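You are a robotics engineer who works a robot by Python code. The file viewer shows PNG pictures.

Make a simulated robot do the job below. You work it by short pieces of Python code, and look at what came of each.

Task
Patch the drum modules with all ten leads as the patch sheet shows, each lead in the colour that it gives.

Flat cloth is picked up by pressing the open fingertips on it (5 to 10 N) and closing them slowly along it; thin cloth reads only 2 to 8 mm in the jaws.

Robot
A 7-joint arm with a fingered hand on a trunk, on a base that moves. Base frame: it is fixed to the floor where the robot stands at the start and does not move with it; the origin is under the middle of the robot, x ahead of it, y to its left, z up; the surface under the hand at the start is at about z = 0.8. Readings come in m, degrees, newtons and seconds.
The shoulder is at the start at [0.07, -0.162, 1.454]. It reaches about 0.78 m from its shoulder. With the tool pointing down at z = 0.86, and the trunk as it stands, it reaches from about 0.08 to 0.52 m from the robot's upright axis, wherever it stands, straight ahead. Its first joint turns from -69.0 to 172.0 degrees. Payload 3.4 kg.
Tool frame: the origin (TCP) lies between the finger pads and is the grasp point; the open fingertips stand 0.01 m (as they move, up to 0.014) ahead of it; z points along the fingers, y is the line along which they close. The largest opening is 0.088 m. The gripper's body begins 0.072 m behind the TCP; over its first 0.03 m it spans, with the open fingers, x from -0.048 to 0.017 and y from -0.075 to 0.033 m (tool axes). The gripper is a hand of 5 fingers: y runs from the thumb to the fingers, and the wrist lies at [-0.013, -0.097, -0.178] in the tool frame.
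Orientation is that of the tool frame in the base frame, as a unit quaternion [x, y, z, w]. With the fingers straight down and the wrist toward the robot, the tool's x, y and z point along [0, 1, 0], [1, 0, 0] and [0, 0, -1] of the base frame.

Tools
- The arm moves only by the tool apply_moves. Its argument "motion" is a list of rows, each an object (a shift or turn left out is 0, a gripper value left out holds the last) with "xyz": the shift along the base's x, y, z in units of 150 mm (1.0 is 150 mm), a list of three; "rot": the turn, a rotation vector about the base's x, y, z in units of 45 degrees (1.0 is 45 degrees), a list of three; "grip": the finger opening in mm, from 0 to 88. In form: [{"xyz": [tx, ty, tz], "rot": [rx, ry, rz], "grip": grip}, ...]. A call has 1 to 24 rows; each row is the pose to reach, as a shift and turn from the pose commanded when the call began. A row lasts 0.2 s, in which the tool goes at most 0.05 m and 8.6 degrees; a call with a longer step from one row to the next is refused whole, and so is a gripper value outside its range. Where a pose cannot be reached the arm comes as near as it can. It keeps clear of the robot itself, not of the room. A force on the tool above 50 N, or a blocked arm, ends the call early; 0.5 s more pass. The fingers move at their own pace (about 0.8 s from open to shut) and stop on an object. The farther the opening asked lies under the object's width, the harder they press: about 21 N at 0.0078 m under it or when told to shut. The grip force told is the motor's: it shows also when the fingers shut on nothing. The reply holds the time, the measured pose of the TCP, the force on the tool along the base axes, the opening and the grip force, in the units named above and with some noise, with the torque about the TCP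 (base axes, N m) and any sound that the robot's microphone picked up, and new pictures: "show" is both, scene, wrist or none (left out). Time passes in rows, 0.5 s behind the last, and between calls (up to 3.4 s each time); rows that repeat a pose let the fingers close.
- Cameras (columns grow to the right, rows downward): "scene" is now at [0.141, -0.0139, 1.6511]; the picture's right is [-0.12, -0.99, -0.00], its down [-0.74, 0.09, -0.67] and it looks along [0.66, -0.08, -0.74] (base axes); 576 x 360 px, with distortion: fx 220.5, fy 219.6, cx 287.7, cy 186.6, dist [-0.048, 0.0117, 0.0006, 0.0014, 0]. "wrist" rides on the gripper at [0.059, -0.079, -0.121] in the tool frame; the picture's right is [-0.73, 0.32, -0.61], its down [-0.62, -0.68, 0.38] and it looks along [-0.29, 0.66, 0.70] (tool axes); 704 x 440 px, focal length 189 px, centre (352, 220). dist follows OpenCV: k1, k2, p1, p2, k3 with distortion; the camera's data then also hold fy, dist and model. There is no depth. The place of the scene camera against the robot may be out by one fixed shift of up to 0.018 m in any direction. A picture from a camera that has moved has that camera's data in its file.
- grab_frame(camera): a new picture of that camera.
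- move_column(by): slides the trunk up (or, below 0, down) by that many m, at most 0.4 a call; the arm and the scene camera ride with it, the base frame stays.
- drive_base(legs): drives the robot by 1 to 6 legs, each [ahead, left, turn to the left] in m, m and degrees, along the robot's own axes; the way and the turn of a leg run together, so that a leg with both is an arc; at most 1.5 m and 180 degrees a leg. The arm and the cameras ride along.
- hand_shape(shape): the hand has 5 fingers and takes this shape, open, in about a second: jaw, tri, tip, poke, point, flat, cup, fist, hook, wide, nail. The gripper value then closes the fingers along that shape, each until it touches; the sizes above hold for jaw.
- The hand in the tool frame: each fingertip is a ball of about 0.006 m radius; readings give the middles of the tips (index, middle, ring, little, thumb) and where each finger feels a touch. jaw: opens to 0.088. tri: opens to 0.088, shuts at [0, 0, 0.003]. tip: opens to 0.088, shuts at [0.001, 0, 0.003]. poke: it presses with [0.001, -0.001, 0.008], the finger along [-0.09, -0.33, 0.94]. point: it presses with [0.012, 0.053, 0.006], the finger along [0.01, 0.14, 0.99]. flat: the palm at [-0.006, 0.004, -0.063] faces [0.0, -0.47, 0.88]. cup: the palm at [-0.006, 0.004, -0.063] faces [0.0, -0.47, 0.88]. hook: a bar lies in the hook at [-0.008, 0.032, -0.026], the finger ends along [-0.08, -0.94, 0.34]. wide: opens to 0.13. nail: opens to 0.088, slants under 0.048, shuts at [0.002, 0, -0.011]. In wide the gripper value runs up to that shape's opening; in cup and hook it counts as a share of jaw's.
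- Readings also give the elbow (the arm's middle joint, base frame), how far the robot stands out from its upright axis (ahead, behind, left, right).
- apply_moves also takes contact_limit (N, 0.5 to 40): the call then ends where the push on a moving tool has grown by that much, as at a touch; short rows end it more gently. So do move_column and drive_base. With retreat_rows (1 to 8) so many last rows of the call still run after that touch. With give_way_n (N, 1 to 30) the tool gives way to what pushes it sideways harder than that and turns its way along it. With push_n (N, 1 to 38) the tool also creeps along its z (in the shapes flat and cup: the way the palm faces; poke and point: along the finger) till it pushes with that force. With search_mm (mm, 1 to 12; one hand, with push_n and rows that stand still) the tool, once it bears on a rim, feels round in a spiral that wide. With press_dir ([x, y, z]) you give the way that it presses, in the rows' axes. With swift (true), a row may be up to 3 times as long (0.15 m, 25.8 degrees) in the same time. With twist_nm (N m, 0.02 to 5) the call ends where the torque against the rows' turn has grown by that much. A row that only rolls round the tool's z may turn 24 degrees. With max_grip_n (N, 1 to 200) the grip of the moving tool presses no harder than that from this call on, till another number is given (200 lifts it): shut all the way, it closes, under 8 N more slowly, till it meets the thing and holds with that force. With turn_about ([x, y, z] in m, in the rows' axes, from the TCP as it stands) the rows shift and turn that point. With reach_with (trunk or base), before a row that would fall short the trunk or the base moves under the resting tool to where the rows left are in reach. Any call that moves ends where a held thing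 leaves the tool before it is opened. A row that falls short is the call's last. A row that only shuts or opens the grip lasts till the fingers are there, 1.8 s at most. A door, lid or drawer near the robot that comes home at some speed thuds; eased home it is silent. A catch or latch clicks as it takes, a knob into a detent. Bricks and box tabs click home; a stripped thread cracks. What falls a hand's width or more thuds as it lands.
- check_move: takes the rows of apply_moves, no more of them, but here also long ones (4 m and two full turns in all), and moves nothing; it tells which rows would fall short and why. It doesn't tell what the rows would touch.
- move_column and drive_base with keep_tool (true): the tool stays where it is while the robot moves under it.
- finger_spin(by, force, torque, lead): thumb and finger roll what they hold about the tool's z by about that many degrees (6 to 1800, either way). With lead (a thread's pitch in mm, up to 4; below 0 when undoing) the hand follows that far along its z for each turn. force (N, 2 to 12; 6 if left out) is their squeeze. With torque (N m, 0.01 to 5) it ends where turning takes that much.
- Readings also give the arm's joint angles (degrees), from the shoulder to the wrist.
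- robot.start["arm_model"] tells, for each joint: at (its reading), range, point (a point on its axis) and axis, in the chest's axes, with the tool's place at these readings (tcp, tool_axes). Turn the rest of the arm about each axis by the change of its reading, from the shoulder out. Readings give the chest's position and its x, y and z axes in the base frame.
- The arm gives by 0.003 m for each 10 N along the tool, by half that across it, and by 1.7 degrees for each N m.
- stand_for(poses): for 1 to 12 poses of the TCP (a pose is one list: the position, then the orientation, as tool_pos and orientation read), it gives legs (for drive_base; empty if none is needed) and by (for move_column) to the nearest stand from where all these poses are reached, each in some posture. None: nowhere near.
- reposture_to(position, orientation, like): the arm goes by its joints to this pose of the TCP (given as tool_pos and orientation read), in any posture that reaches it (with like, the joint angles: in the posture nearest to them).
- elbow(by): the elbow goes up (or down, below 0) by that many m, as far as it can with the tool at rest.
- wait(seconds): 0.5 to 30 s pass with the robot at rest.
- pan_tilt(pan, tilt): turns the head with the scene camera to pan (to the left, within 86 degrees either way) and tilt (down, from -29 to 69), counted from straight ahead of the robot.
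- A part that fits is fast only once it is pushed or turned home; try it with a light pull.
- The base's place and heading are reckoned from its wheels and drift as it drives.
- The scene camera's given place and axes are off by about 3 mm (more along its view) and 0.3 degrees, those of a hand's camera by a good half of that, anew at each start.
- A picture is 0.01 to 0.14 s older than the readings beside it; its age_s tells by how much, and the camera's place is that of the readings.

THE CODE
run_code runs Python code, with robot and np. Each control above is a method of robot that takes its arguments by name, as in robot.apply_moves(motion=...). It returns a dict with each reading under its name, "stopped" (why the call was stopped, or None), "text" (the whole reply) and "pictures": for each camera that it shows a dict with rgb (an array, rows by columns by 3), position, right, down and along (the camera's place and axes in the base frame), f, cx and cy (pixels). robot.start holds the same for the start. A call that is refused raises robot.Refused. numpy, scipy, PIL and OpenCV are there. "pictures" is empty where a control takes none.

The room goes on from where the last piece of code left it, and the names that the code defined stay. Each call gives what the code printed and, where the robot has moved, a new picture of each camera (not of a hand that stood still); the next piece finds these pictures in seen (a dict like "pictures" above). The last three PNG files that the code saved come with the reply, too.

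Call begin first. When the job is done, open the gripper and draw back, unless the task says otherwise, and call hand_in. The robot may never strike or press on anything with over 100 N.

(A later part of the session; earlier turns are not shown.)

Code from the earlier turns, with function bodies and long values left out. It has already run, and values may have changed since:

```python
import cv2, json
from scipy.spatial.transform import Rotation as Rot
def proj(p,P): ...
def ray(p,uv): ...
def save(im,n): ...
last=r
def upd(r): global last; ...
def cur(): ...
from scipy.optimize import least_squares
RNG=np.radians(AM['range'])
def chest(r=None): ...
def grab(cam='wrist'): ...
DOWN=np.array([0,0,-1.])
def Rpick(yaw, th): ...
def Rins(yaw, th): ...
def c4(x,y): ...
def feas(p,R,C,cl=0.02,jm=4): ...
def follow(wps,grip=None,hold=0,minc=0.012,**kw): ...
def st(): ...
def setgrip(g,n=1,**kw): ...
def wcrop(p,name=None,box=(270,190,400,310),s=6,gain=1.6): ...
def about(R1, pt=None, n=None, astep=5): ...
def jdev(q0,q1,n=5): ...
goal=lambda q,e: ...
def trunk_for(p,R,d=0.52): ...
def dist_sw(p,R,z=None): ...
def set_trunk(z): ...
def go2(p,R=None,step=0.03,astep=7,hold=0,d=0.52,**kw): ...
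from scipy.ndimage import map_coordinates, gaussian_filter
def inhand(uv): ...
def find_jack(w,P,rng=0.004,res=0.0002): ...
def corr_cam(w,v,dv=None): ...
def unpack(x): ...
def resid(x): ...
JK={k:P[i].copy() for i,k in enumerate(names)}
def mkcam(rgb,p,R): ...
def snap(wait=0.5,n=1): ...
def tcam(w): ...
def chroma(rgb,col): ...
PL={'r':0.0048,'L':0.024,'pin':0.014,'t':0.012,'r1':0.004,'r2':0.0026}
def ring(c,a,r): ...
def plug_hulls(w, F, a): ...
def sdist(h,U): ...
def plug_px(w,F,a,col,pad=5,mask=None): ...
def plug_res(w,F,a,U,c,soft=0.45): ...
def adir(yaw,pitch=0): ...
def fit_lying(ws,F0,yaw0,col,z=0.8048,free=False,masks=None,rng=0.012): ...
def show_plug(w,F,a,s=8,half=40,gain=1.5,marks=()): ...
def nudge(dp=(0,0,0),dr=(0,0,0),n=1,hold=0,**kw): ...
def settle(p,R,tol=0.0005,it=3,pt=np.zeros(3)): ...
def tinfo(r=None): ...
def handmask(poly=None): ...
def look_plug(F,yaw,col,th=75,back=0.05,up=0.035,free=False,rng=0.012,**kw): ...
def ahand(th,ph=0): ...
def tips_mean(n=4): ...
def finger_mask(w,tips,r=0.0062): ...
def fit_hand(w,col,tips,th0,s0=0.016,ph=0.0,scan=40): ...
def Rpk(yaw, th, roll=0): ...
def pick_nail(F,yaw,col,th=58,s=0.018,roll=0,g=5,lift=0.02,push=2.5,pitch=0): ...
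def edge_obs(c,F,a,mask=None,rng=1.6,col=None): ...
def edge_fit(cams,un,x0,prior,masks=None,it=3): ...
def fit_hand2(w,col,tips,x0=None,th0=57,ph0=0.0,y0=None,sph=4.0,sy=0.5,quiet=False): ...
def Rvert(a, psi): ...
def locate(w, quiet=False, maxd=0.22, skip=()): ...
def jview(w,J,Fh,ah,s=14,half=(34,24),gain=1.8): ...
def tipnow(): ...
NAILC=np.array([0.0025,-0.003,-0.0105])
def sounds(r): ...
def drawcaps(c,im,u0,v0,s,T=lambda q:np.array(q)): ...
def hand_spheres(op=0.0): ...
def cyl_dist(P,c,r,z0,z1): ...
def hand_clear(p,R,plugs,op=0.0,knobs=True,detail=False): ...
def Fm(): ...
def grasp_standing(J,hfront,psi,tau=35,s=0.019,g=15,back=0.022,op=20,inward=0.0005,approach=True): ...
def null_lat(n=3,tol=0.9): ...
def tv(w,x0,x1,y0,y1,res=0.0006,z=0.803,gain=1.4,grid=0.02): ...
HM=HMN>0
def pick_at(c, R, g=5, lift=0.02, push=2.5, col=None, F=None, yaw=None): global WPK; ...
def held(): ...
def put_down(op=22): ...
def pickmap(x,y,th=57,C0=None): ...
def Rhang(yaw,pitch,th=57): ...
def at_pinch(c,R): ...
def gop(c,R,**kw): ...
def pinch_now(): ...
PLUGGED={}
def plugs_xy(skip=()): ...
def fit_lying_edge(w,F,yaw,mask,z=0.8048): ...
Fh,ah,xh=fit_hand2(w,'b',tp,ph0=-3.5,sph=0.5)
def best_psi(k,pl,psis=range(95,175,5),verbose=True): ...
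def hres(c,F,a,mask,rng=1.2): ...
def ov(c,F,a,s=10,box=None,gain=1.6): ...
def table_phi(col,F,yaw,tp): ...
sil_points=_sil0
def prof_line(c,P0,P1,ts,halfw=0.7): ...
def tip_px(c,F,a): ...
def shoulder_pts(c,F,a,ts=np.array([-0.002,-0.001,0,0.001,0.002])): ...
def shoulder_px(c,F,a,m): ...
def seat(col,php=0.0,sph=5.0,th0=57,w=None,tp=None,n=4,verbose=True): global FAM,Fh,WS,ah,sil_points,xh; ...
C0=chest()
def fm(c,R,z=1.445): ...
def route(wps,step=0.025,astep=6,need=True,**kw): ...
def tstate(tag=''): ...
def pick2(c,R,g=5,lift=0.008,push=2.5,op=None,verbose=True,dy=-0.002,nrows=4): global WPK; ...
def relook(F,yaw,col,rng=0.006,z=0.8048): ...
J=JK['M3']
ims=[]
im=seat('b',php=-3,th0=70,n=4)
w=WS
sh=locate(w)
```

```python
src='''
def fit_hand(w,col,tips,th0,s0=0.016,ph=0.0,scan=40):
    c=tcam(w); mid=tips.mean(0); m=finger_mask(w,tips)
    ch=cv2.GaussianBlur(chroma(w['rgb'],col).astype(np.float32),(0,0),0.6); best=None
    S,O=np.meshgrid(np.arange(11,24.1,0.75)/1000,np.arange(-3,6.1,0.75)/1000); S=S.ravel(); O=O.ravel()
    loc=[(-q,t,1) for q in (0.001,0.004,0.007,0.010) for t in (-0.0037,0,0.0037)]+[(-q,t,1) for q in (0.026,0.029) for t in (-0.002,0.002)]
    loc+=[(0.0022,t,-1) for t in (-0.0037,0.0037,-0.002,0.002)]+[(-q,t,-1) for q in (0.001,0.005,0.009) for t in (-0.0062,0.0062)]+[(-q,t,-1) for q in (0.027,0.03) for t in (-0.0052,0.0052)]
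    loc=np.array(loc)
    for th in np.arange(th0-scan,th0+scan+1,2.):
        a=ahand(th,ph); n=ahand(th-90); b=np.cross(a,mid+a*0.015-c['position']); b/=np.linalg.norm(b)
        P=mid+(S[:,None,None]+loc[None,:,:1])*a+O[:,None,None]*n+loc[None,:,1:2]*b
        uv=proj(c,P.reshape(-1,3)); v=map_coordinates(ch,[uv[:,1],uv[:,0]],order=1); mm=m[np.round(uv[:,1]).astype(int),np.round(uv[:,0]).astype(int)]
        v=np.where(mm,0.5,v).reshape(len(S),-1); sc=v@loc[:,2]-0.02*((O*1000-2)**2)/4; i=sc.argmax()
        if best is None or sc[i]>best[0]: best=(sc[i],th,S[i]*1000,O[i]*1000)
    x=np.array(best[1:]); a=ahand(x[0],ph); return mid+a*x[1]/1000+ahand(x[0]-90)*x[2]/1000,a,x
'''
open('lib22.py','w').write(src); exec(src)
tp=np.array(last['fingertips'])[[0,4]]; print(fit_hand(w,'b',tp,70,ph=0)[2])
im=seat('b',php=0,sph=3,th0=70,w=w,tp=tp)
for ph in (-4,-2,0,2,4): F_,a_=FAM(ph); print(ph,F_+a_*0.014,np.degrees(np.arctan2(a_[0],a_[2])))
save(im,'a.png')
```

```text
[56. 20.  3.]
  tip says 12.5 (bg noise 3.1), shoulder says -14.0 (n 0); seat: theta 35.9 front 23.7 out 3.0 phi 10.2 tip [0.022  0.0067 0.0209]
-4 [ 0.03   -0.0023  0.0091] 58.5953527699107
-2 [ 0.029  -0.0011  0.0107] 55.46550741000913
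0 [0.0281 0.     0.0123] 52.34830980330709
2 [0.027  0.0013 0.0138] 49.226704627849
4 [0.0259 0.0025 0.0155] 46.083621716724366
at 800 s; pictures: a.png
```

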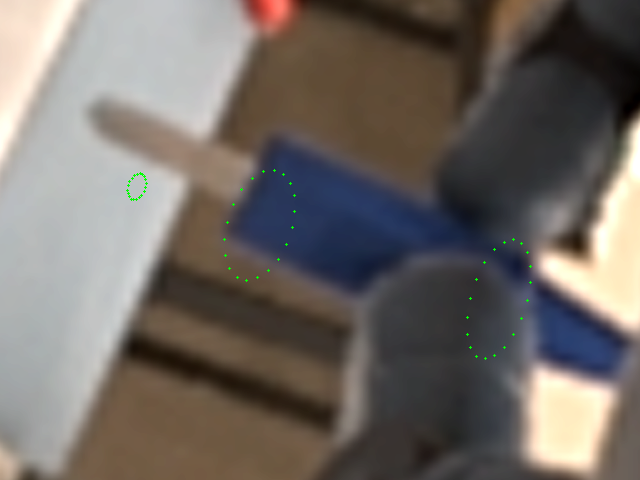

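```python
ch=chroma(w['rgb'],'b'); m=finger_mask(w,tp)
box=(305,215,375,285)
A=cv2.resize((ch[215:285,305:375]*255).astype(np.uint8),None,fx=7,fy=7,interpolation=cv2.INTER_NEAREST); A=np.dstack([A,A,A])
A[...,0]=np.maximum(A[...,0],cv2.resize(m[215:285,305:375].astype(np.uint8)*120,None,fx=7,fy=7,interpolation=cv2.INTER_NEAREST))
print(w['rgb'][241,335],w['rgb'][245,338],w['rgb'][240,332],w['rgb'][257,362], tp)
save(np.hstack([A,wcrop(w,None,box=box,s=7,gain=2)]),'a.png')
```

```text
[26 35 58] [22 31 53] [27 35 56] [28 41 70] [[ 0.0024  0.008  -0.0098]
 [ 0.0029 -0.0079 -0.012 ]]
at 800 s; pictures: a.png
```

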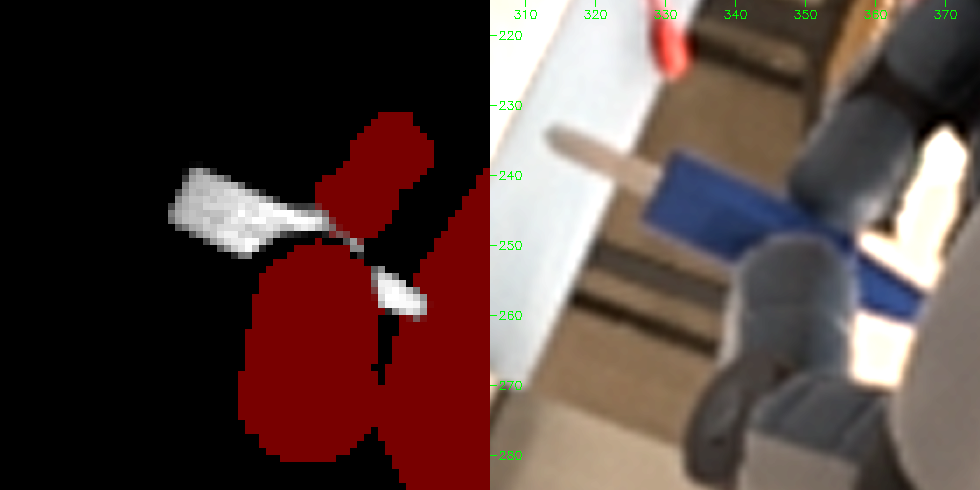

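```python
src='''
def fit_hand(w,col,tips,th0,s0=0.016,ph=0.0,scan=40):
    c=tcam(w); mid=tips.mean(0); m=finger_mask(w,tips)
    ch=cv2.GaussianBlur(chroma(w['rgb'],col).astype(np.float32),(0,0),1.0); best=None
    S,O=np.meshgrid(np.arange(11,24.1,0.5)/1000,np.arange(-4,7.1,0.5)/1000); S=S.ravel(); O=O.ravel()
    loc=[(-q,t,1) for q in (0.0015,0.004,0.007,0.010) for t in (-0.0028,0,0.0028)]+[(-q,t,1) for q in (0.027,0.030) for t in (-0.0015,0.0015)]
    loc+=[(0.0015,t,-1) for t in (-0.003,0.003,0)]+[(-q,t,-1) for q in (0.002,0.005,0.008) for t in (-0.0058,0.0058)]+[(-q,t,-1) for q in (0.027,0.03) for t in (-0.0048,0.0048)]
    loc=np.array(loc)
    for th in np.arange(th0-scan,th0+scan+1,2.):
        a=ahand(th,ph); n=ahand(th-90); b=np.cross(a,mid+a*0.015-c['position']); b/=np.linalg.norm(b)
        P=mid+(S[:,None,None]+loc[None,:,:1])*a+O[:,None,None]*n+loc[None,:,1:2]*b
        uv=proj(c,P.reshape(-1,3)); v=map_coordinates(ch,[uv[:,1],uv[:,0]],order=1).reshape(len(S),-1)
        sc=v@loc[:,2]; i=sc.argmax()
        if best is None or sc[i]>best[0]: best=(sc[i],th,S[i]*1000,O[i]*1000)
    x=np.array(best[1:]); a=ahand(x[0],ph); return mid+a*x[1]/1000+ahand(x[0]-90)*x[2]/1000,a,x
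'''
open('lib22.py','w').write(src); exec(src)
c=tcam(w); print(fit_hand(w,'b',tp,70,ph=0)[2])
def line_axis(c,uv0,uv1,y):
    P=[]
    for uv in (uv0,uv1):
        d=np.array(ray(c,uv)).ravel(); P.append(c['position']+d*(y-c['position'][1])/d[1])
    return P
P=line_axis(c,(313,233.5),(365,258.5),0.0); a=P[0]-P[1]; print(P,np.degrees(np.arctan2(a[0],a[2])),np.linalg.norm(a), 'out',(P[0]-tp.mean(0))@ahand(np.degrees(np.arctan2(a[0],a[2]))-90))
im=seat('b',php=0,sph=3,th0=70,w=w,tp=tp)
for ph in (-4,-2,0,2,4): F_,a_=FAM(ph); print(ph,F_+a_*0.014,np.degrees(np.arctan2(a_[0],a_[2])))
save(im,'a.png')
```

```text
[70.  19.   3.5]
[array([0.0331, 0.    , 0.0043]), array([-0.0092,  0.    , -0.0128])] 67.97834801800325 0.04567573859272192 out 0.0026941965850747662
  tip says -11.0 (bg noise 11.0), shoulder says -2.2 (n 1); seat: theta 67.5 front 19.9 out 3.0 phi 0.0 tip [0.0329 0.     0.0048]
-4 [ 0.034  -0.0023  0.0013] 73.99161528339545
-2 [ 0.0336 -0.0011  0.0031] 70.76286167899441
0 [0.0329 0.     0.0048] 67.52482391188688
2 [0.032  0.0012 0.0065] 64.28243488963899
4 [0.031  0.0024 0.0082] 61.015920521707564
at 800 s; pictures: a.png
```

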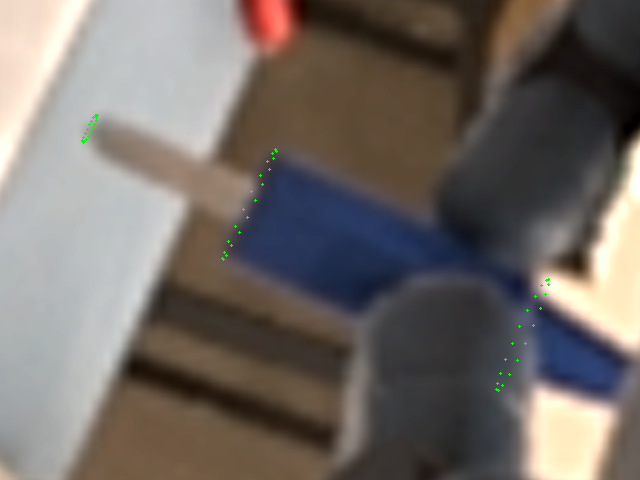

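```python
src='''
def tip_h(ph): F_,a_=FAM(ph); return F_+a_*PL['pin'],a_
def aim(J,R,ph,h=0.003,tol=0.0005):
    t,a=tip_h(ph); aw=R.apply(a); d=aw+DOWN; d/=np.linalg.norm(d); p=J-d*h-R.apply(t)
    if np.linalg.norm(cur()[0]-p)>0.003 or (cur()[1]*R.inv()).magnitude()>0.03: go2(p,R,step=0.006,astep=4)
    else: nudge(p-cur()[0],(R*cur()[1].inv()).as_rotvec())
    settle(p,R,tol=tol,it=3,pt=t); return d
def tipw(ph):
    p,R=cur(); return p+R.apply(tip_h(ph)[0])
def peck(J,d,ph,depth=0.006,lim=1.5):
    L=(tipw(ph)[2]-J[2]+depth); r=nudge(d*L,n=max(3,int(L/0.001)),contact_limit=lim); s_=r['stopped']; nudge(hold=2)
    e=(tipw(ph)-J)*1000; print('  peck phi %.1f: tip rel'%ph,np.round(e,1),'F',Fm(),'stopped' if s_ else 'free','held',held()); return e[2],bool(s_)
def jv(J,ph,n=2,s=10):
    w=snap(n=n); F_,a_=FAM(ph); return jview(w,J,F_,a_,s=s,half=(32,24)),w
'''
open('lib23.py','w').write(src); exec(src)
R=Rins(162,58); Jc=J+sh
d=aim(Jc,R,0.0); im0,w=jv(Jc,0.0); sh2=locate(w); st()
im1=seat('b',php=0,sph=2,th0=68,w=w,tp=tp)
save(np.hstack([im0,im1]),'a.png')
```

```text
panel shift [-0.38  0.54  0.39] n 11 res 0.14
t 805.0 p [0.4485, -0.2202, 0.8799] F [-0.4, 0.7, 1.0] grip 0.0033 7.8 J [1.4, 63.1, -42.7, 48.5, -21.3, 79.0, -27.4] elb [0.6201, -0.3564, 1.1782] chest z 1.3332 clr 0.107 
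  tip says -14.0 (bg noise 0.0), shoulder says -14.0 (n 0); seat: theta 67.0 front 19.9 out 5.0 phi 0.0 tip [0.0319 0.     0.007 ]
at 805 s; pictures: scene, wrist, a.png
```

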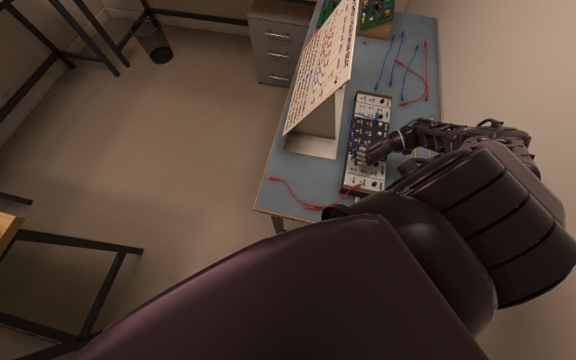

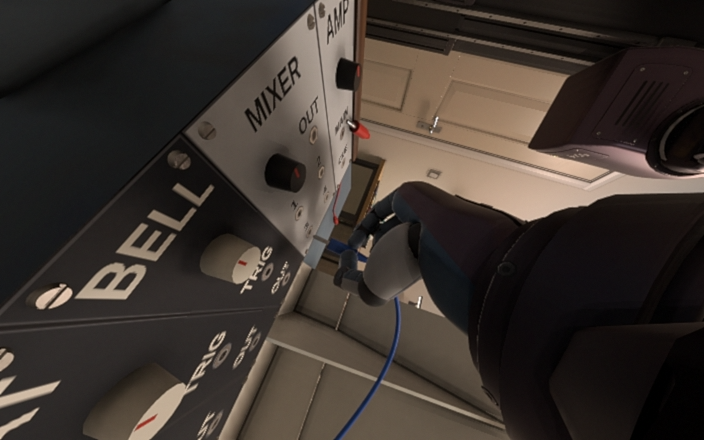

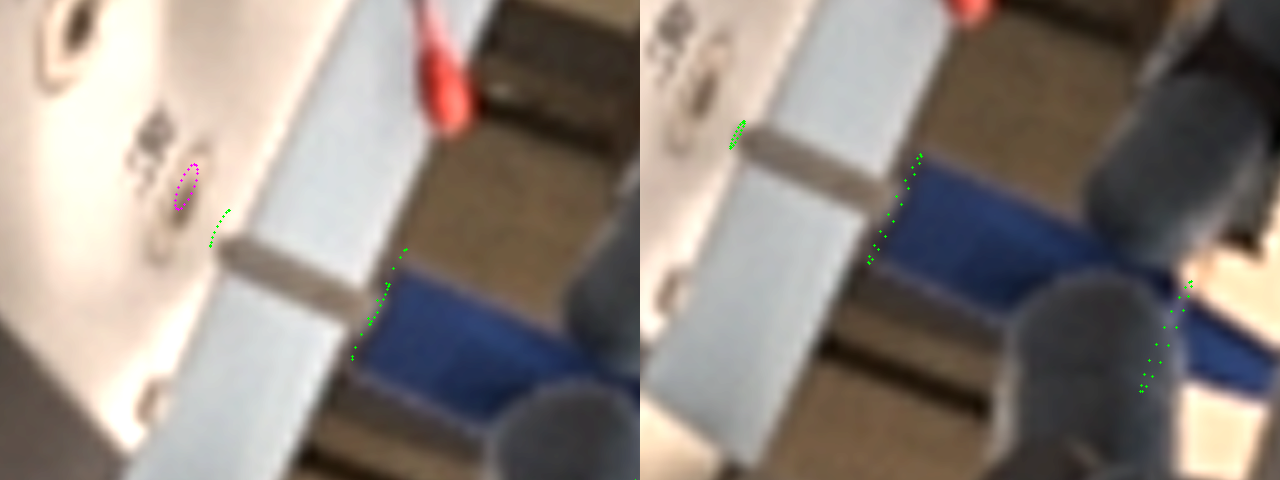

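```python
def tip_err(w,Jc,ph):
    p,R=w['tool']; t,a=tip_h(ph); return Jc-(p+R.apply(t)),R.apply(a)
e,aw=tip_err(w,J+sh2,0.0); print(e*1000,aw)
d=aw+DOWN; d/=np.linalg.norm(d); h=0.002
nudge(e-d*h,hold=2,max_grip_n=7); tstate()
z0=cur()[0][2]; im0=wcrop(snap(n=2),None,box=(295,215,365,275),s=7,gain=2)
r=nudge(d*(h+0.006),n=8,contact_limit=1.5); print(r['stopped']); nudge(hold=2); tstate('depth %.1f'%((z0-cur()[0][2]-h)*1000)); print(Fm())
im1=wcrop(snap(n=2),None,box=(295,215,365,275),s=7,gain=2)
save(np.hstack([im0,im1]),'a.png')
```

```text
[ 2.123  -1.5248 -3.3589] [ 0.1472 -0.0457 -0.988 ]
 w 3.8 f 3.4 Fz 0.0 sep 16.1 I[ 2.4  8.  -9.8] T[  2.9  -7.9 -12. ] t0[ 0.  -3.1  1.7] t4[-2.8  4.2  5.8]
stopped in row 7: the force on the tool changed by as much as was asked; the commanded pose now lies on the row's line, as far along as the tool got
depth 3.0 w 4.2 f 3.7 Fz -0.0 sep 17.7 I[  3.4   8.9 -10.4] T[  3.1  -8.7 -12.6] t0[-2.1 -4.2  4.2] t4[-3.2  4.4  6.8]
[ 0.41 -0.24 -0.02]
at 810 s; pictures: scene, wrist, a.png
```

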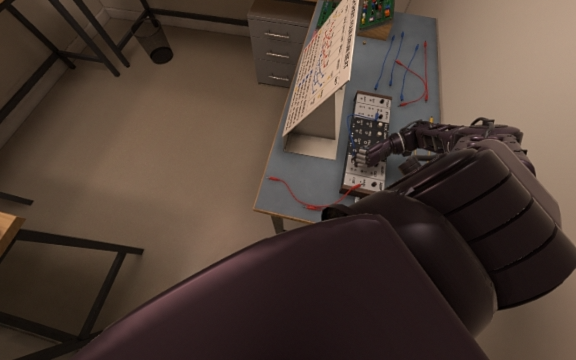

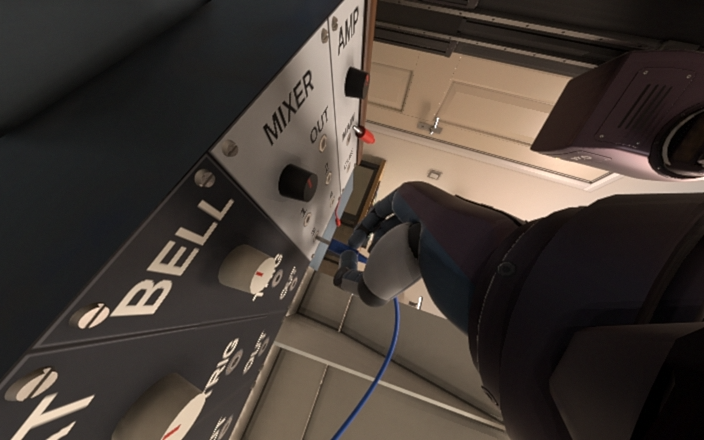

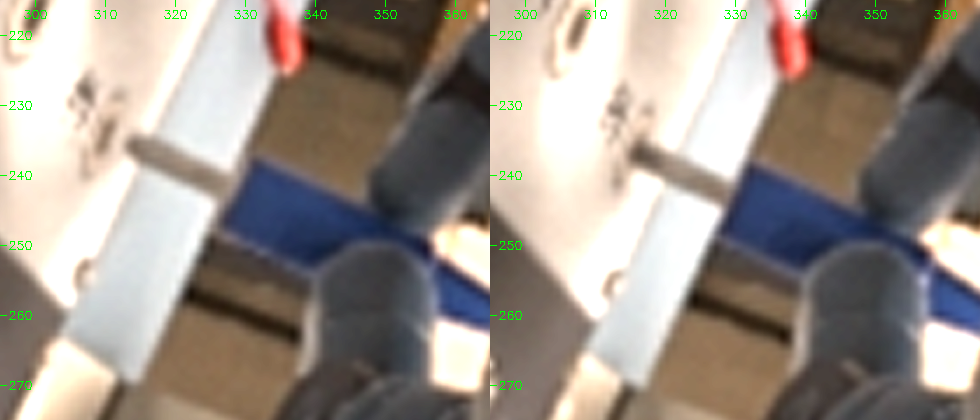

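```python
ims=[]
for i in range(4):
    nudge(np.array([0.0003,-0.0001,-0.001]),hold=3); tstate('depth %.1f F %s'%((z0-cur()[0][2]-h)*1000,Fm()))
    ims.append(wcrop(snap(n=1),None,box=(305,222,355,262),s=6,gain=2))
    if Fm()[2]>2.5 or not held(): break
save(np.hstack(ims),'a.png')
```

```text
depth 4.3 F [-0.17  0.17  0.42] w 4.2 f 2.8 Fz 0.4 sep 17.7 I[  3.4   8.9 -10.4] T[  3.1  -8.7 -12.6] t0[-2.  -4.5  3.3] t4[-3.7  5.4  6.7]
depth 5.7 F [-0.27 -0.03  1.55] w 4.2 f 3.2 Fz 1.6 sep 17.5 I[  3.4   8.9 -10.4] T[  1.4  -8.4 -11.7] t0[-2.6 -4.5  3.5] t4[-1.   4.6  5.6]
depth 6.8 F [0.07 0.19 2.13] w 4.5 f 2.6 Fz 2.1 sep 17.5 I[  3.4   8.9 -10.4] T[  1.4  -8.4 -11.7] t0[-3.4 -3.5  3.7] t4[-2.9  4.7  5.6]
depth 7.1 F [ 0.02 -0.1   1.46] w 5.3 f 3.4 Fz 1.5 sep 18.4 I[  3.4   8.9 -10.4] T[  2.3  -9.4 -12. ] t0[-2.5 -3.6  3.2] t4[-3.3  5.8  5.8]
at 816 s; pictures: scene, wrist, a.png
```

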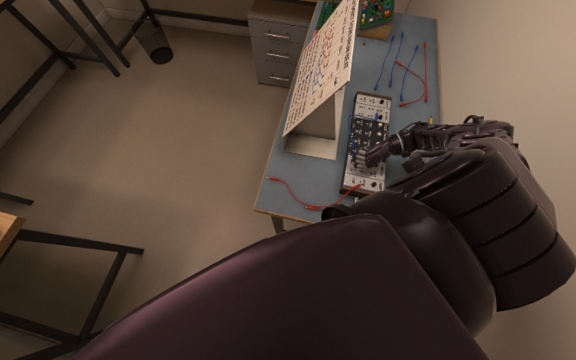

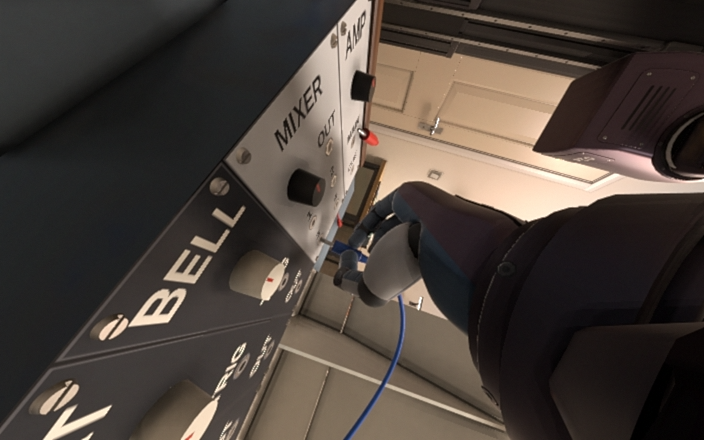

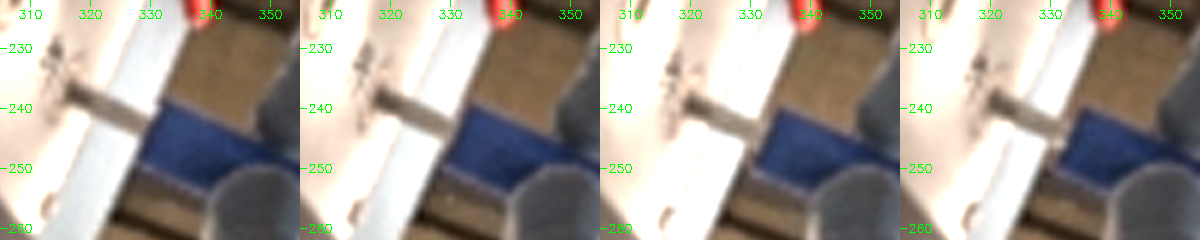

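```python
tp=tips_mean(2); w=snap(n=3); sh=locate(w,skip=('M3',)); im=seat('b',php=0,sph=1,th0=68,w=w,tp=tp)
p,R=w['tool']; Jc=J+(sh if sh is not None else 0)
for ph in (-4,-2,0,2,4):
    F_,a_=FAM(ph); Fw=p+R.apply(F_); aw=R.apply(a_); x=Fw+aw*(Jc[2]-Fw[2])/aw[2]
    print(ph,'front h %.1f'%((Fw[2]-Jc[2])*1000),'axis',np.round(aw,3),'pierce',np.round((x-Jc)*1000,1))
save(np.hstack([im,jview(w,Jc,Fh,ah,s=10,half=(32,24))]),'a.png')
```

```text
panel shift [-0.19 -0.42  0.02] n 6 res 0.3
  tip says -1.0 (bg noise 16.2), shoulder says -14.0 (n 0); seat: theta 67.3 front 15.8 out 4.7 phi 0.0 tip [ 0.0285 -0.0003  0.0046]
-4 front h 12.2 axis [ 0.281 -0.015 -0.96 ] pierce [4.6 1.  0. ]
-2 front h 11.8 axis [ 0.219 -0.031 -0.975] pierce [2.8 0.5 0. ]
0 front h 11.6 axis [ 0.156 -0.047 -0.987] pierce [1.  0.1 0. ]
2 front h 11.7 axis [ 0.092 -0.063 -0.994] pierce [-0.8 -0.3  0. ]
4 front h 11.7 axis [ 0.028 -0.078 -0.997] pierce [-2.6 -0.7  0. ]
at 818 s; pictures: scene, wrist, a.png
```

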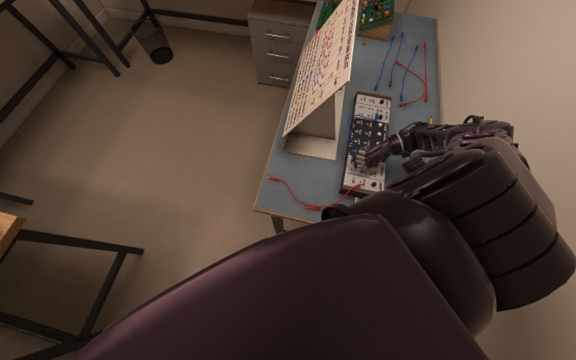

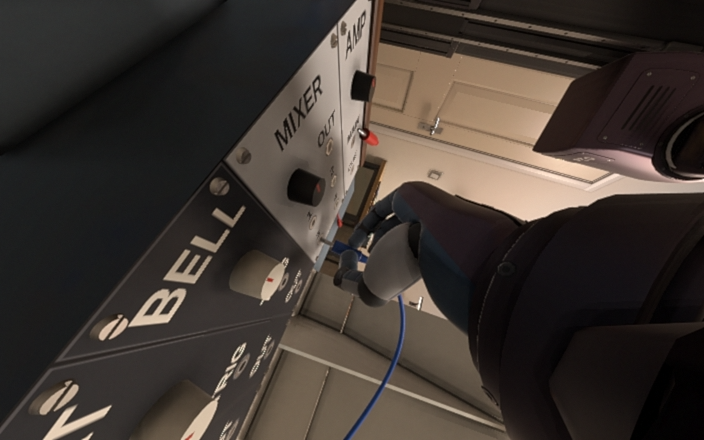

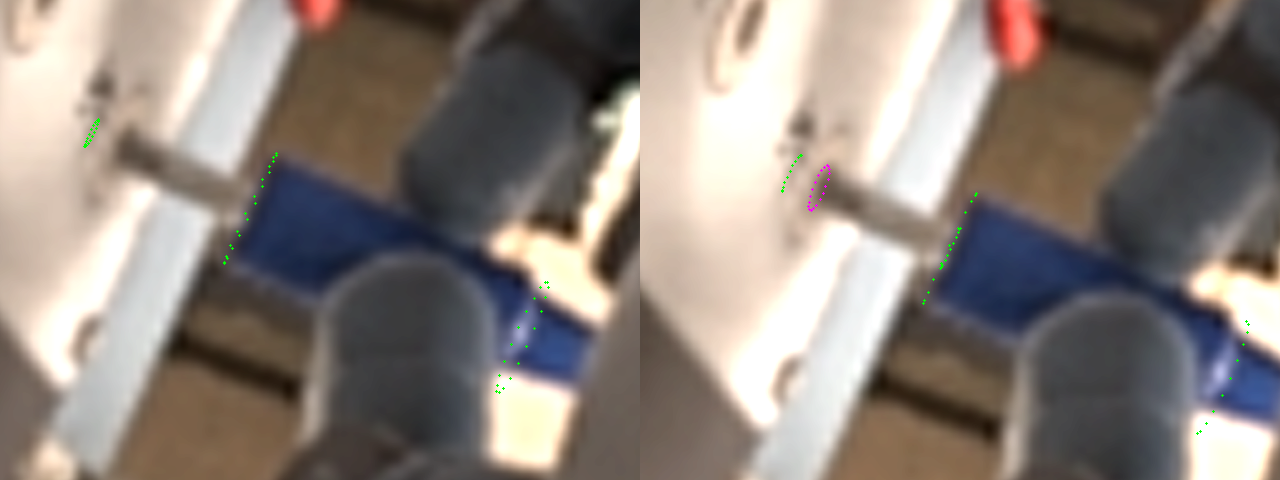

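```python
print(np.degrees(RNG).T)
F_,a_=FAM(1.0); aw=R.apply(a_); ax=np.cross(aw,DOWN); Rn=Rot.from_rotvec(ax)*cur()[1]
follow(about(Rn,pt=F_+a_*0.012,astep=2),hold=1,max_grip_n=11); tstate(); st()
ims=[]
for i in range(4):
    f=Fm(); nudge(np.r_[np.clip(f[:2]*0.0004,-0.0005,0.0005),-0.001],hold=3); tstate('F %s'%(Fm()))
    ims.append(wcrop(snap(n=1),None,box=(305,222,355,262),s=6,gain=2))
    if Fm()[2]>3 or not held(): break
save(np.hstack(ims),'a.png')
```

```text
[[ -66.  -23. -147.    2. -164.  -81. -172.]
 [ 170.  147.  147.  144.  164.   81.  172.]]
Traceback (most recent call last):
  File "code119", line 3, in <module>
    follow(about(Rn,pt=F_+a_*0.012,astep=2),hold=1,max_grip_n=11); tstate(); st()
    ~~~~~~^^^^^^^^^^^^^^^^^^^^^^^^^^^^^^^^^^^^^^^^^^^^^^^^^^^^^^^
Short: would fall short: row 3, 4 (row 3: joint 6 at its end (1 is at the shoulder); short by 0.002 m and 3.0 degrees; the last pose is in reach with the trunk moved by -0.05 m; with reach_with the robot looks for a place from which the rows are in reach)
at 818 s; pictures: scene, wrist
```

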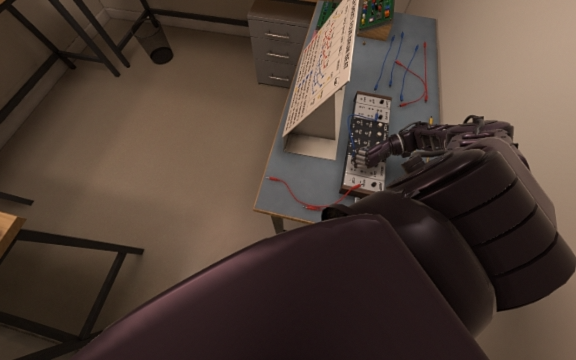

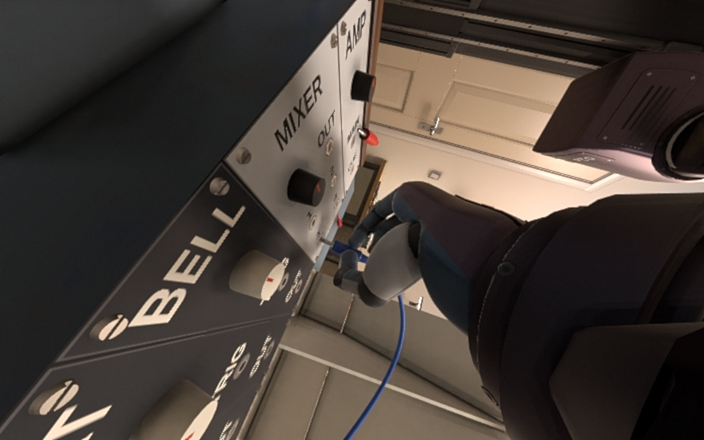

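```python
Rn=Rot.from_euler('z',-12,degrees=True)*Rot.from_rotvec(ax*0.85)*cur()[1]
follow(about(Rn,pt=F_+a_*0.012,astep=2),hold=1,max_grip_n=11,minc=0.0); tstate(); st()
ims=[]
for i in range(4):
    f=Fm(); nudge(np.r_[np.clip(f[:2]*0.0004,-0.0005,0.0005),-0.001],hold=3); tstate('F %s'%(Fm()))
    ims.append(wcrop(snap(n=1),None,box=(305,222,355,262),s=6,gain=2))
    if Fm()[2]>3 or not held(): break
save(np.hstack(ims),'a.png')
```

```text
w 4.5 f 4.6 Fz -0.6 sep 17.1 I[  3.7   7.6 -10.4] T[  2.3  -9.4 -12. ] t0[-2.9 -2.2  3.7] t4[-2.8  5.6  7.2]
t 819.5 p [0.4546, -0.2235, 0.8713] F [-0.7, -0.3, -0.6] grip 0.0045 4.6 J [-1.8, 63.5, -53.3, 49.7, 2.8, 73.2, -41.4] elb [0.6285, -0.3653, 1.1779] chest z 1.3373 clr 0.082 
F [0.37 0.19 1.63] w 4.6 f 4.9 Fz 1.6 sep 17.1 I[  3.7   7.6 -10.4] T[  2.3  -9.4 -12. ] t0[-3.  -2.6  3.8] t4[-2.1  5.4  7.2]
F [ 0.16 -0.15  2.29] w 3.0 f 8.9 Fz 2.3 sep 10.2 I[  4.    4.7 -11.9] T[  2.8  -5.2 -14. ]
at 823 s; pictures: scene, wrist, a.png
```

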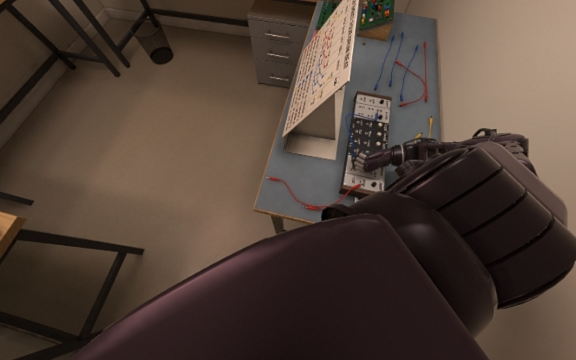

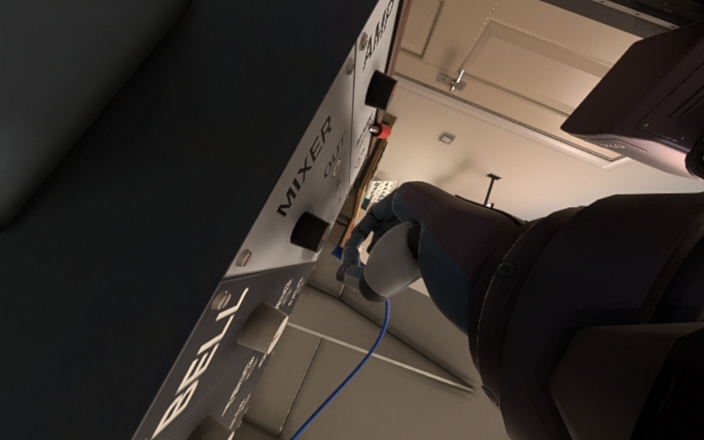

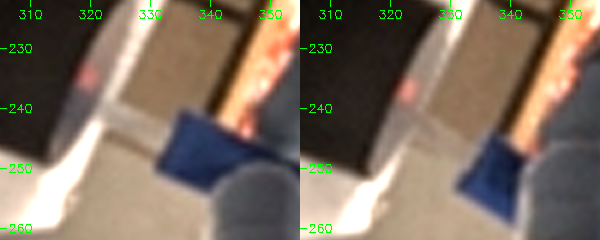

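```python
p,R=cur(); print(hand_clear(p,R,{},0,detail=True), p+R.apply([0.059,-0.079,-0.121]))
setgrip(20); nudge(hold=2); tstate('open %s'%Fm())
w=snap(n=3); save(wcrop(w,None,box=(300,215,390,305),s=8,gain=2),'a.png')
```

```text
{'knob': np.float64(0.018925915944022695), 'case': np.float64(0.015619854782523484), 'sheet': np.float64(0.11236695815390835), 'wall': np.float64(0.10806362468097523)} [ 0.6105 -0.222   0.868 ]
open [-0.08 -0.01 -0.06] w 19.6 f 0.1 Fz -0.1 sep 32.1 I[  2.2  16.2 -11.3] T[  1.6 -15.9 -11.5]
at 826 s; pictures: scene, wrist, a.png
```

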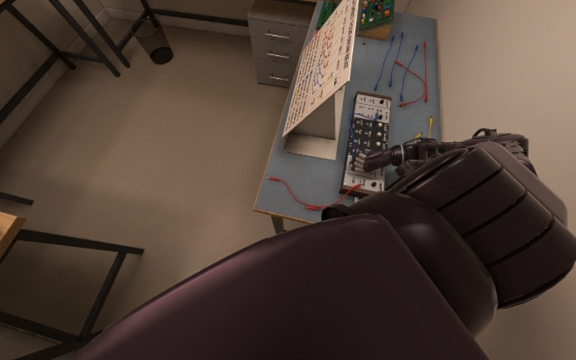

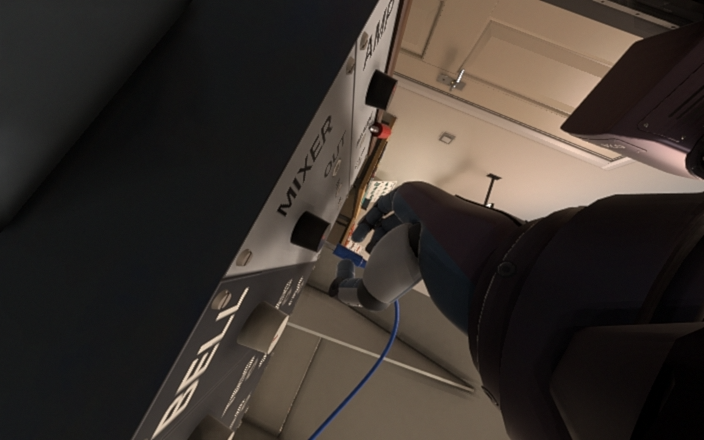

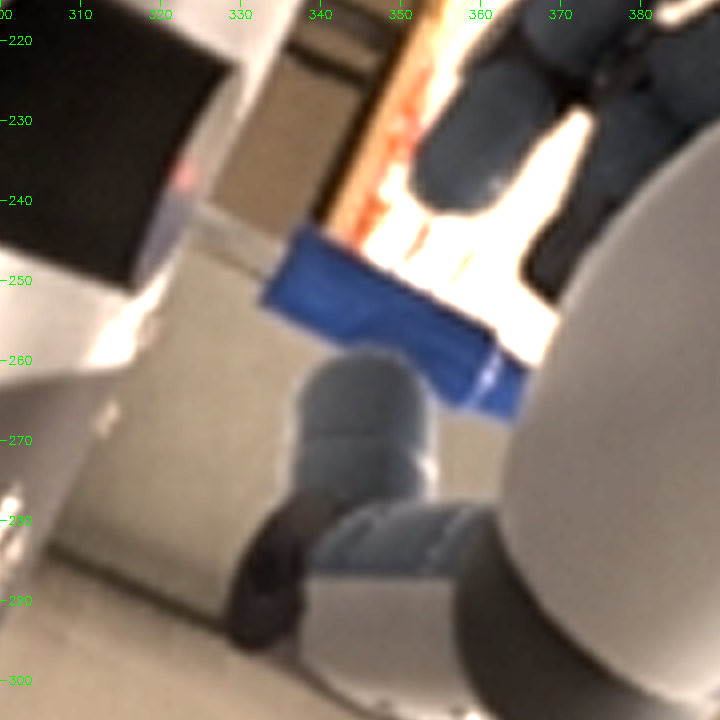

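```python
src='''
def open_mask(w,op=0.010):
    c=tcam(w); m=np.zeros((440,704),np.uint8)
    cv2.fillPoly(m,[np.array([[704,190],[520,210],[415,178],[392,188],[380,230],[364,254],[358,275],[372,301],[420,284],[465,345],[495,440],[704,440]],np.int32)],1)
    S=hand_spheres(op)[:48]
    for s_ in S:
        if s_[2]<-0.05: continue
        uv=proj(c,s_[:3])[0]; rad=c['f']*(s_[3]+0.0008)/((s_[:3]-c['position'])@c['along']); cv2.circle(m,(int(uv[0]*16),int(uv[1]*16)),int(rad*16),1,-1,shift=4)
    return m>0
def fit_standing(ws,Js,col,h0=0.009,masks=None,t0=(0,0),prior=12.):
    masks=masks or [HM]*len(ws)
    def un(x,Jc):
        a=np.array([-np.tan(np.radians(x[0])),-np.tan(np.radians(x[1])),-1.]); a/=np.linalg.norm(a); return Jc-a*x[2]/1000,a
    # coarse search on colour
    loc=np.array([(-q,t,1) for q in (0.0015,0.005,0.009,0.013,0.017,0.021) for t in (-0.0028,0,0.0028)]+[(0.002,t,-1.5) for t in (-0.003,0,0.003)]+[(-q,t,-1) for q in (0.003,0.009,0.015,0.021) for t in (-0.0062,0.0062)])
    chs=[cv2.GaussianBlur(chroma(w['rgb'],col).astype(np.float32),(0,0),1.0) for w in ws]; best=None; H=np.arange(0,13.1,0.75)
    for tx in np.arange(-20,21,2.5):
        for ty in np.arange(-20,21,2.5):
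            sc=np.zeros(len(H))-((tx-t0[0])**2+(ty-t0[1])**2)/prior**2*0.5
            for w,Jc,ch in zip(ws,Js,chs):
                _,a=un([tx,ty,0],Jc); b=np.cross(a,Jc-w['position']); b/=np.linalg.norm(b)
                P=Jc+(-H[:,None,None]/1000+loc[None,:,:1])*a+loc[None,:,1:2]*b; uv=proj(w,P.reshape(-1,3))
                sc+=map_coordinates(ch,[uv[:,1],uv[:,0]],order=1).reshape(len(H),-1)@loc[:,2]
            i=sc.argmax()
            if best is None or sc[i]>best[0]: best=(sc[i],tx,ty,H[i])
    x=np.array(best[1:],float)
    for k in range(2):
        ob=[edge_obs(w,*un(x,Jc),m,rng=1.6) for w,Jc,m in zip(ws,Js,masks)]
        def f(y):
            out=[]
            for w,Jc,(E,nn,ok,kind) in zip(ws,Js,ob):
                P,_,_=sil_points(w,*un(y,Jc)); out.append((((proj(w,P)-E)*nn).sum(1)/0.5)[ok&((kind==0)|(kind==2))])
            return np.r_[np.concatenate(out),(y[:2]-np.array(t0))/prior*2,(y[2]-best[3])/1.0]
        x=least_squares(f,x,loss='soft_l1',jac=lambda y:np.stack([(f(y+np.eye(3)[i]*0.05)-f(y-np.eye(3)[i]*0.05))/0.1 for i in range(3)],1),max_nfev=12).x
    print('  standing: lean x %.1f y %.1f front h %.1f'%tuple(x))
    return x,[ov(w,*un(x,Jc),s=7) for w,Jc in zip(ws,Js)],un(x,Js[-1])
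def jack_in(w,k,default=None):
    s_=locate(w,skip=(k,)+tuple(PLUGGED)); return JK[k]+(s_ if s_ is not None else (SH0 if default is None else default))
SH0=np.array([-0.0006,-0.0005,0])
'''
open('lib24.py','w').write(src); exec(src)
nudge(-adir(150)*0.012+[0,0,0.006],n=3); nudge(-adir(150)*0.008+[0,0,0.012],n=2)
R=Rins(150,45); gop(J+[0,0,0.04]-adir(150)*0.025,R,step=0.015); w1=snap(n=2); J1=jack_in(w1,'M3')
R=Rins(118,35); gop(J+[0,0,0.04]-adir(118)*0.025,R,step=0.015); w2=snap(n=2); J2=jack_in(w2,'M3')
xs,ims,(Fs,as_)=fit_standing([w1,w2],[J1,J2],'b'); st()
save(np.hstack(ims),'a.png')
```

```text
panel shift [ 0.28 -0.08  0.11] n 10 res 0.06
  panel shift [ 0.72  0.33 -0.86] n 7 res 0.06
  standing: lean x -6.7 y 3.1 front h 8.6
t 833.4 p [0.4696, -0.2422, 0.8775] F [0.2, 0.6, 0.7] grip 0.0197 0.0 J [-6.3, 61.3, -54.8, 62.6, 13.2, 34.7, -18.7] elb [0.6338, -0.3821, 1.2713] chest z 1.4408 clr 0.101
at 833 s; pictures: scene, wrist, a.png
```

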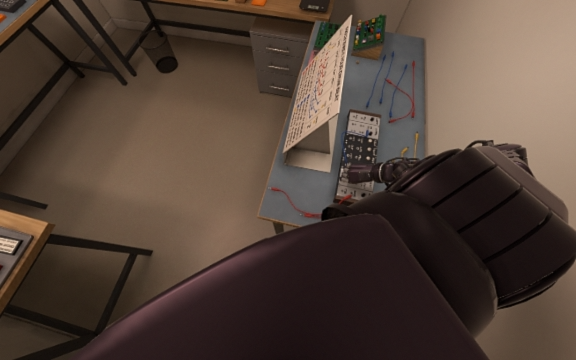

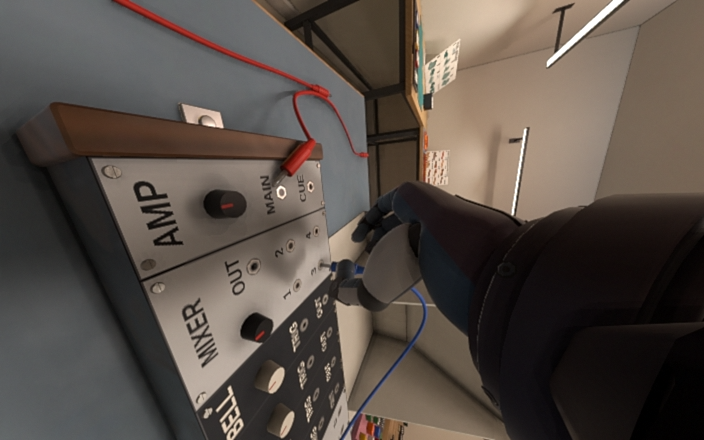

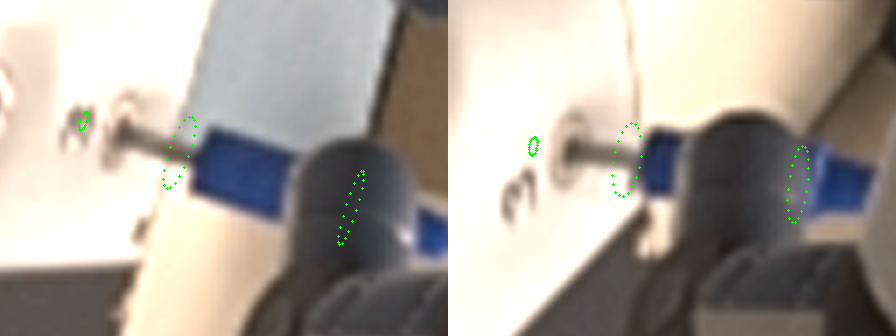

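```python
psi=130; R=Rins(psi,35); c=J+SH0+np.array([-0.0025,0.0012,0.011+0.018])+adir(psi)*0.0015
gop(c-adir(psi)*0.015+[0,0,0.004],R,step=0.012); gop(c,R,step=0.006); settle(at_pinch(c,R),R,tol=0.0007,it=2); tstate()
w3=snap(n=3); J3=jack_in(w3,'M3')
xs,ims,(Fs,as_)=fit_standing([w1,w2,w3],[J1,J2,J3],'b',masks=[HM,HM,HM])
p,Rn=w3['tool']; print(NAILC,'plug at pinch height in tool',Rn.inv().apply(Fs-as_*0.018-p))
save(np.hstack(ims),'a.png')
```

```text
w 19.7 f 0.0 Fz -0.7 sep 32.1 I[  2.2  16.2 -11.3] T[  1.6 -15.9 -11.5]
  panel shift [-0.67 -0.33  0.97] n 7 res 0.09
  standing: lean x 8.1 y 3.7 front h 14.2
[ 0.0025 -0.003  -0.0105] plug at pinch height in tool [ 0.0044 -0.008  -0.0158]
at 844 s; pictures: scene, wrist, a.png
```

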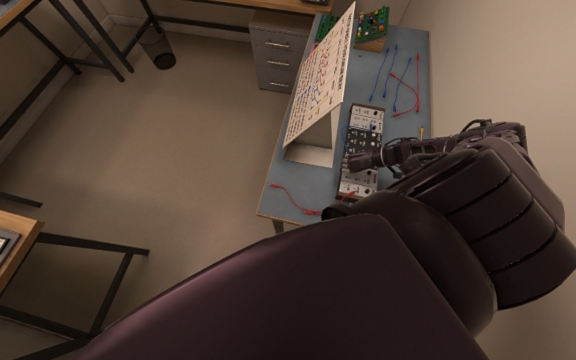

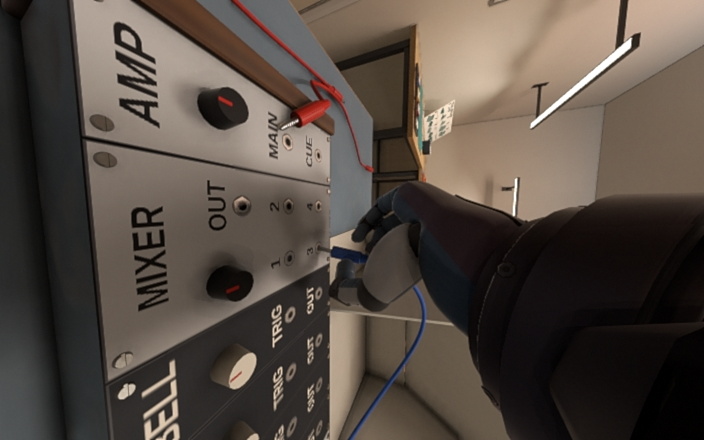

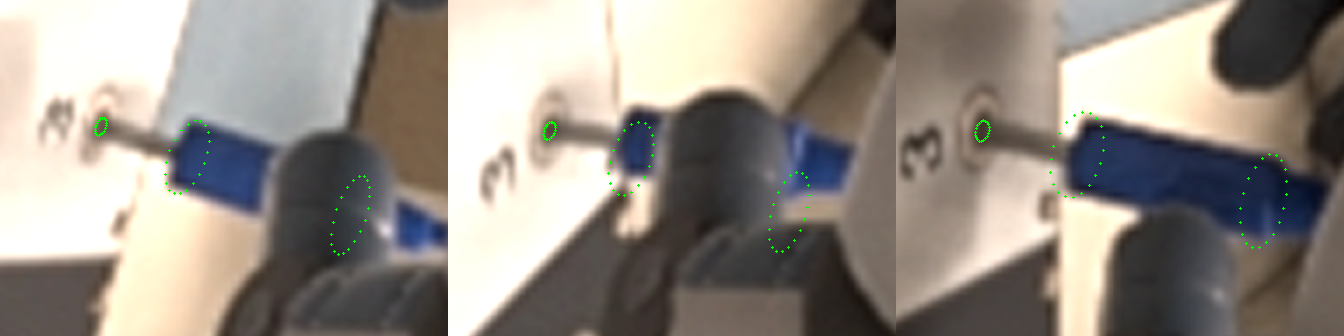

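```python
nudge(adir(140)*0.0025,hold=1)
upd(robot.apply_moves(motion=[{'grip':0}]*5,max_grip_n=15)); nudge(hold=2); tstate('shut %s'%Fm())
im0=wcrop(snap(n=1),None,box=(305,222,375,282),s=5,gain=2)
nudge(-adir(150)*0.0035+[0,0,-0.0005],n=3,hold=3); tstate('upright %s'%Fm())
im1=wcrop(snap(n=1),None,box=(305,222,375,282),s=5,gain=2)
z0=cur()[0][2]
for i in range(5):
    f=Fm(); r=nudge(np.r_[np.clip(f[:2]*0.0004,-0.0007,0.0007),-0.001],hold=3); tstate('dz %.1f F %s %s'%((z0-cur()[0][2])*1000,Fm(),sounds(r)))
    if Fm()[2]>6 or not held(): break
im2=wcrop(snap(n=1),None,box=(305,222,375,282),s=5,gain=2)
save(np.hstack([im0,im1,im2]),'a.png')
```

```text
shut [0.1  0.11 0.05] w 0.0 f 15.1 Fz 0.1 sep 8.6 I[  4.    1.6 -11.3] T[  1.7  -6.6 -12.4]
upright [-0.36 -0.08  0.01] w 0.0 f 14.7 Fz 0.0 sep 8.6 I[  4.    1.6 -11.3] T[  1.7  -6.6 -12.4]
dz 1.4 F [-0.07  0.37 -0.25] [] w 0.0 f 15.3 Fz -0.2 sep 8.6 I[  4.    1.6 -11.3] T[  1.7  -6.6 -12.4]
at 856 s; pictures: scene, wrist, a.png
```

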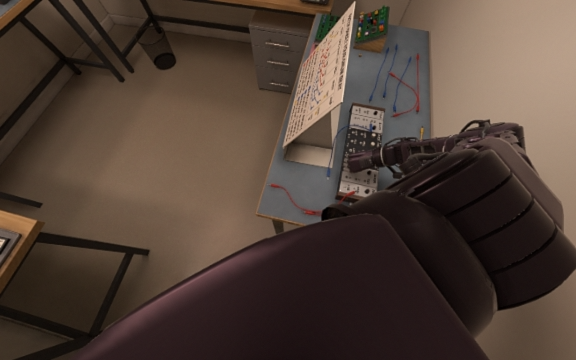

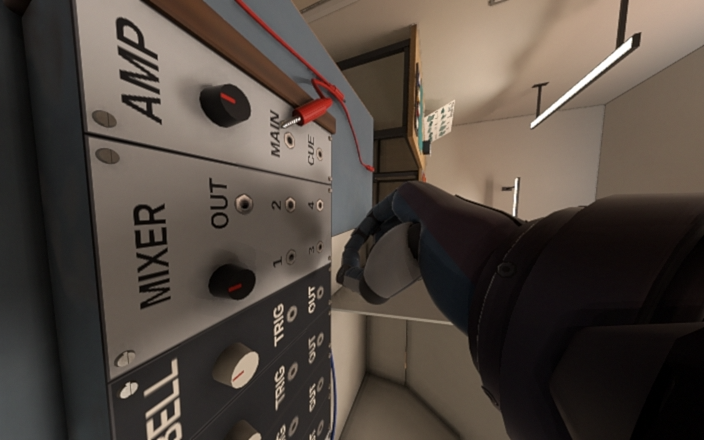

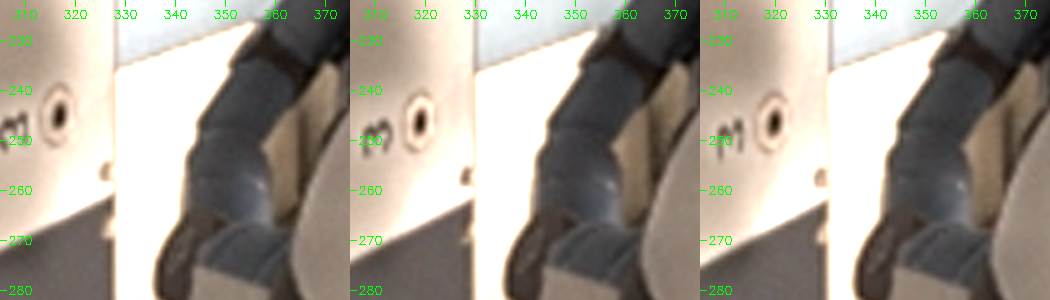

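```python
setgrip(20,max_grip_n=8)
nudge([0,0,0.03],n=2); gop([0.47,-0.26,0.97],Rpick(180,80)); st()
ims=[]
for shp in ('tri','tip'):
    upd(robot.hand_shape(shape=shp))
    for g in (30,20,9,3):
        setgrip(g,n=2); nudge(hold=1); print(shp,g,last['grip_width'],np.round(np.array(last['fingertips'])*1000).astype(int).tolist())
        if g in (20,9): ims.append(wcrop(snap(),None,box=(290,170,420,310),s=4,gain=1.6))
    if shp=='tri': s1=grab('scene')
setgrip(20)
save(np.vstack([np.hstack(ims[:2]),np.hstack(ims[2:])]),'a.png')
```

```text
t 865.1 p [0.4696, -0.2581, 0.9589] F [-0.2, -0.4, 0.3] grip 0.02 0.1 J [-28.3, 72.3, -33.8, 110.0, 164.1, 47.7, -49.4] elb [0.6782, -0.3778, 1.3353] chest z 1.4413 clr 0.057 
tri 30 0.0303 [[7, 21, 3], [-7, 21, 4], [-21, -6, -45], [-30, -7, -52], [0, -21, 2]]
tri 20 0.0188 [[6, 16, 3], [-8, 15, 2], [-21, -6, -45], [-31, -7, -52], [0, -17, 2]]
tri 9 0.0086 [[8, 10, 3], [-8, 10, 3], [-21, -6, -45], [-31, -7, -52], [0, -11, 3]]
tri 3 0.0018 [[7, 7, 2], [-7, 8, 3], [-21, -6, -47], [-31, -7, -52], [0, -8, 3]]
tip 30 0.0298 [[0, 21, 3], [-7, -3, -40], [-21, -6, -47], [-31, -7, -52], [0, -22, 3]]
tip 20 0.0181 [[1, 17, 4], [-7, -3, -40], [-21, -6, -47], [-31, -7, -52], [0, -16, 3]]
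tip 9 0.0074 [[1, 10, 2], [-7, -3, -39], [-22, -6, -46], [-31, -8, -52], [0, -11, 3]]
tip 3 0.0037 [[1, 7, 3], [-7, -3, -39], [-21, -6, -47], [-30, -8, -52], [0, -8, 2]]
at 884 s; pictures: scene, wrist, a.png
```

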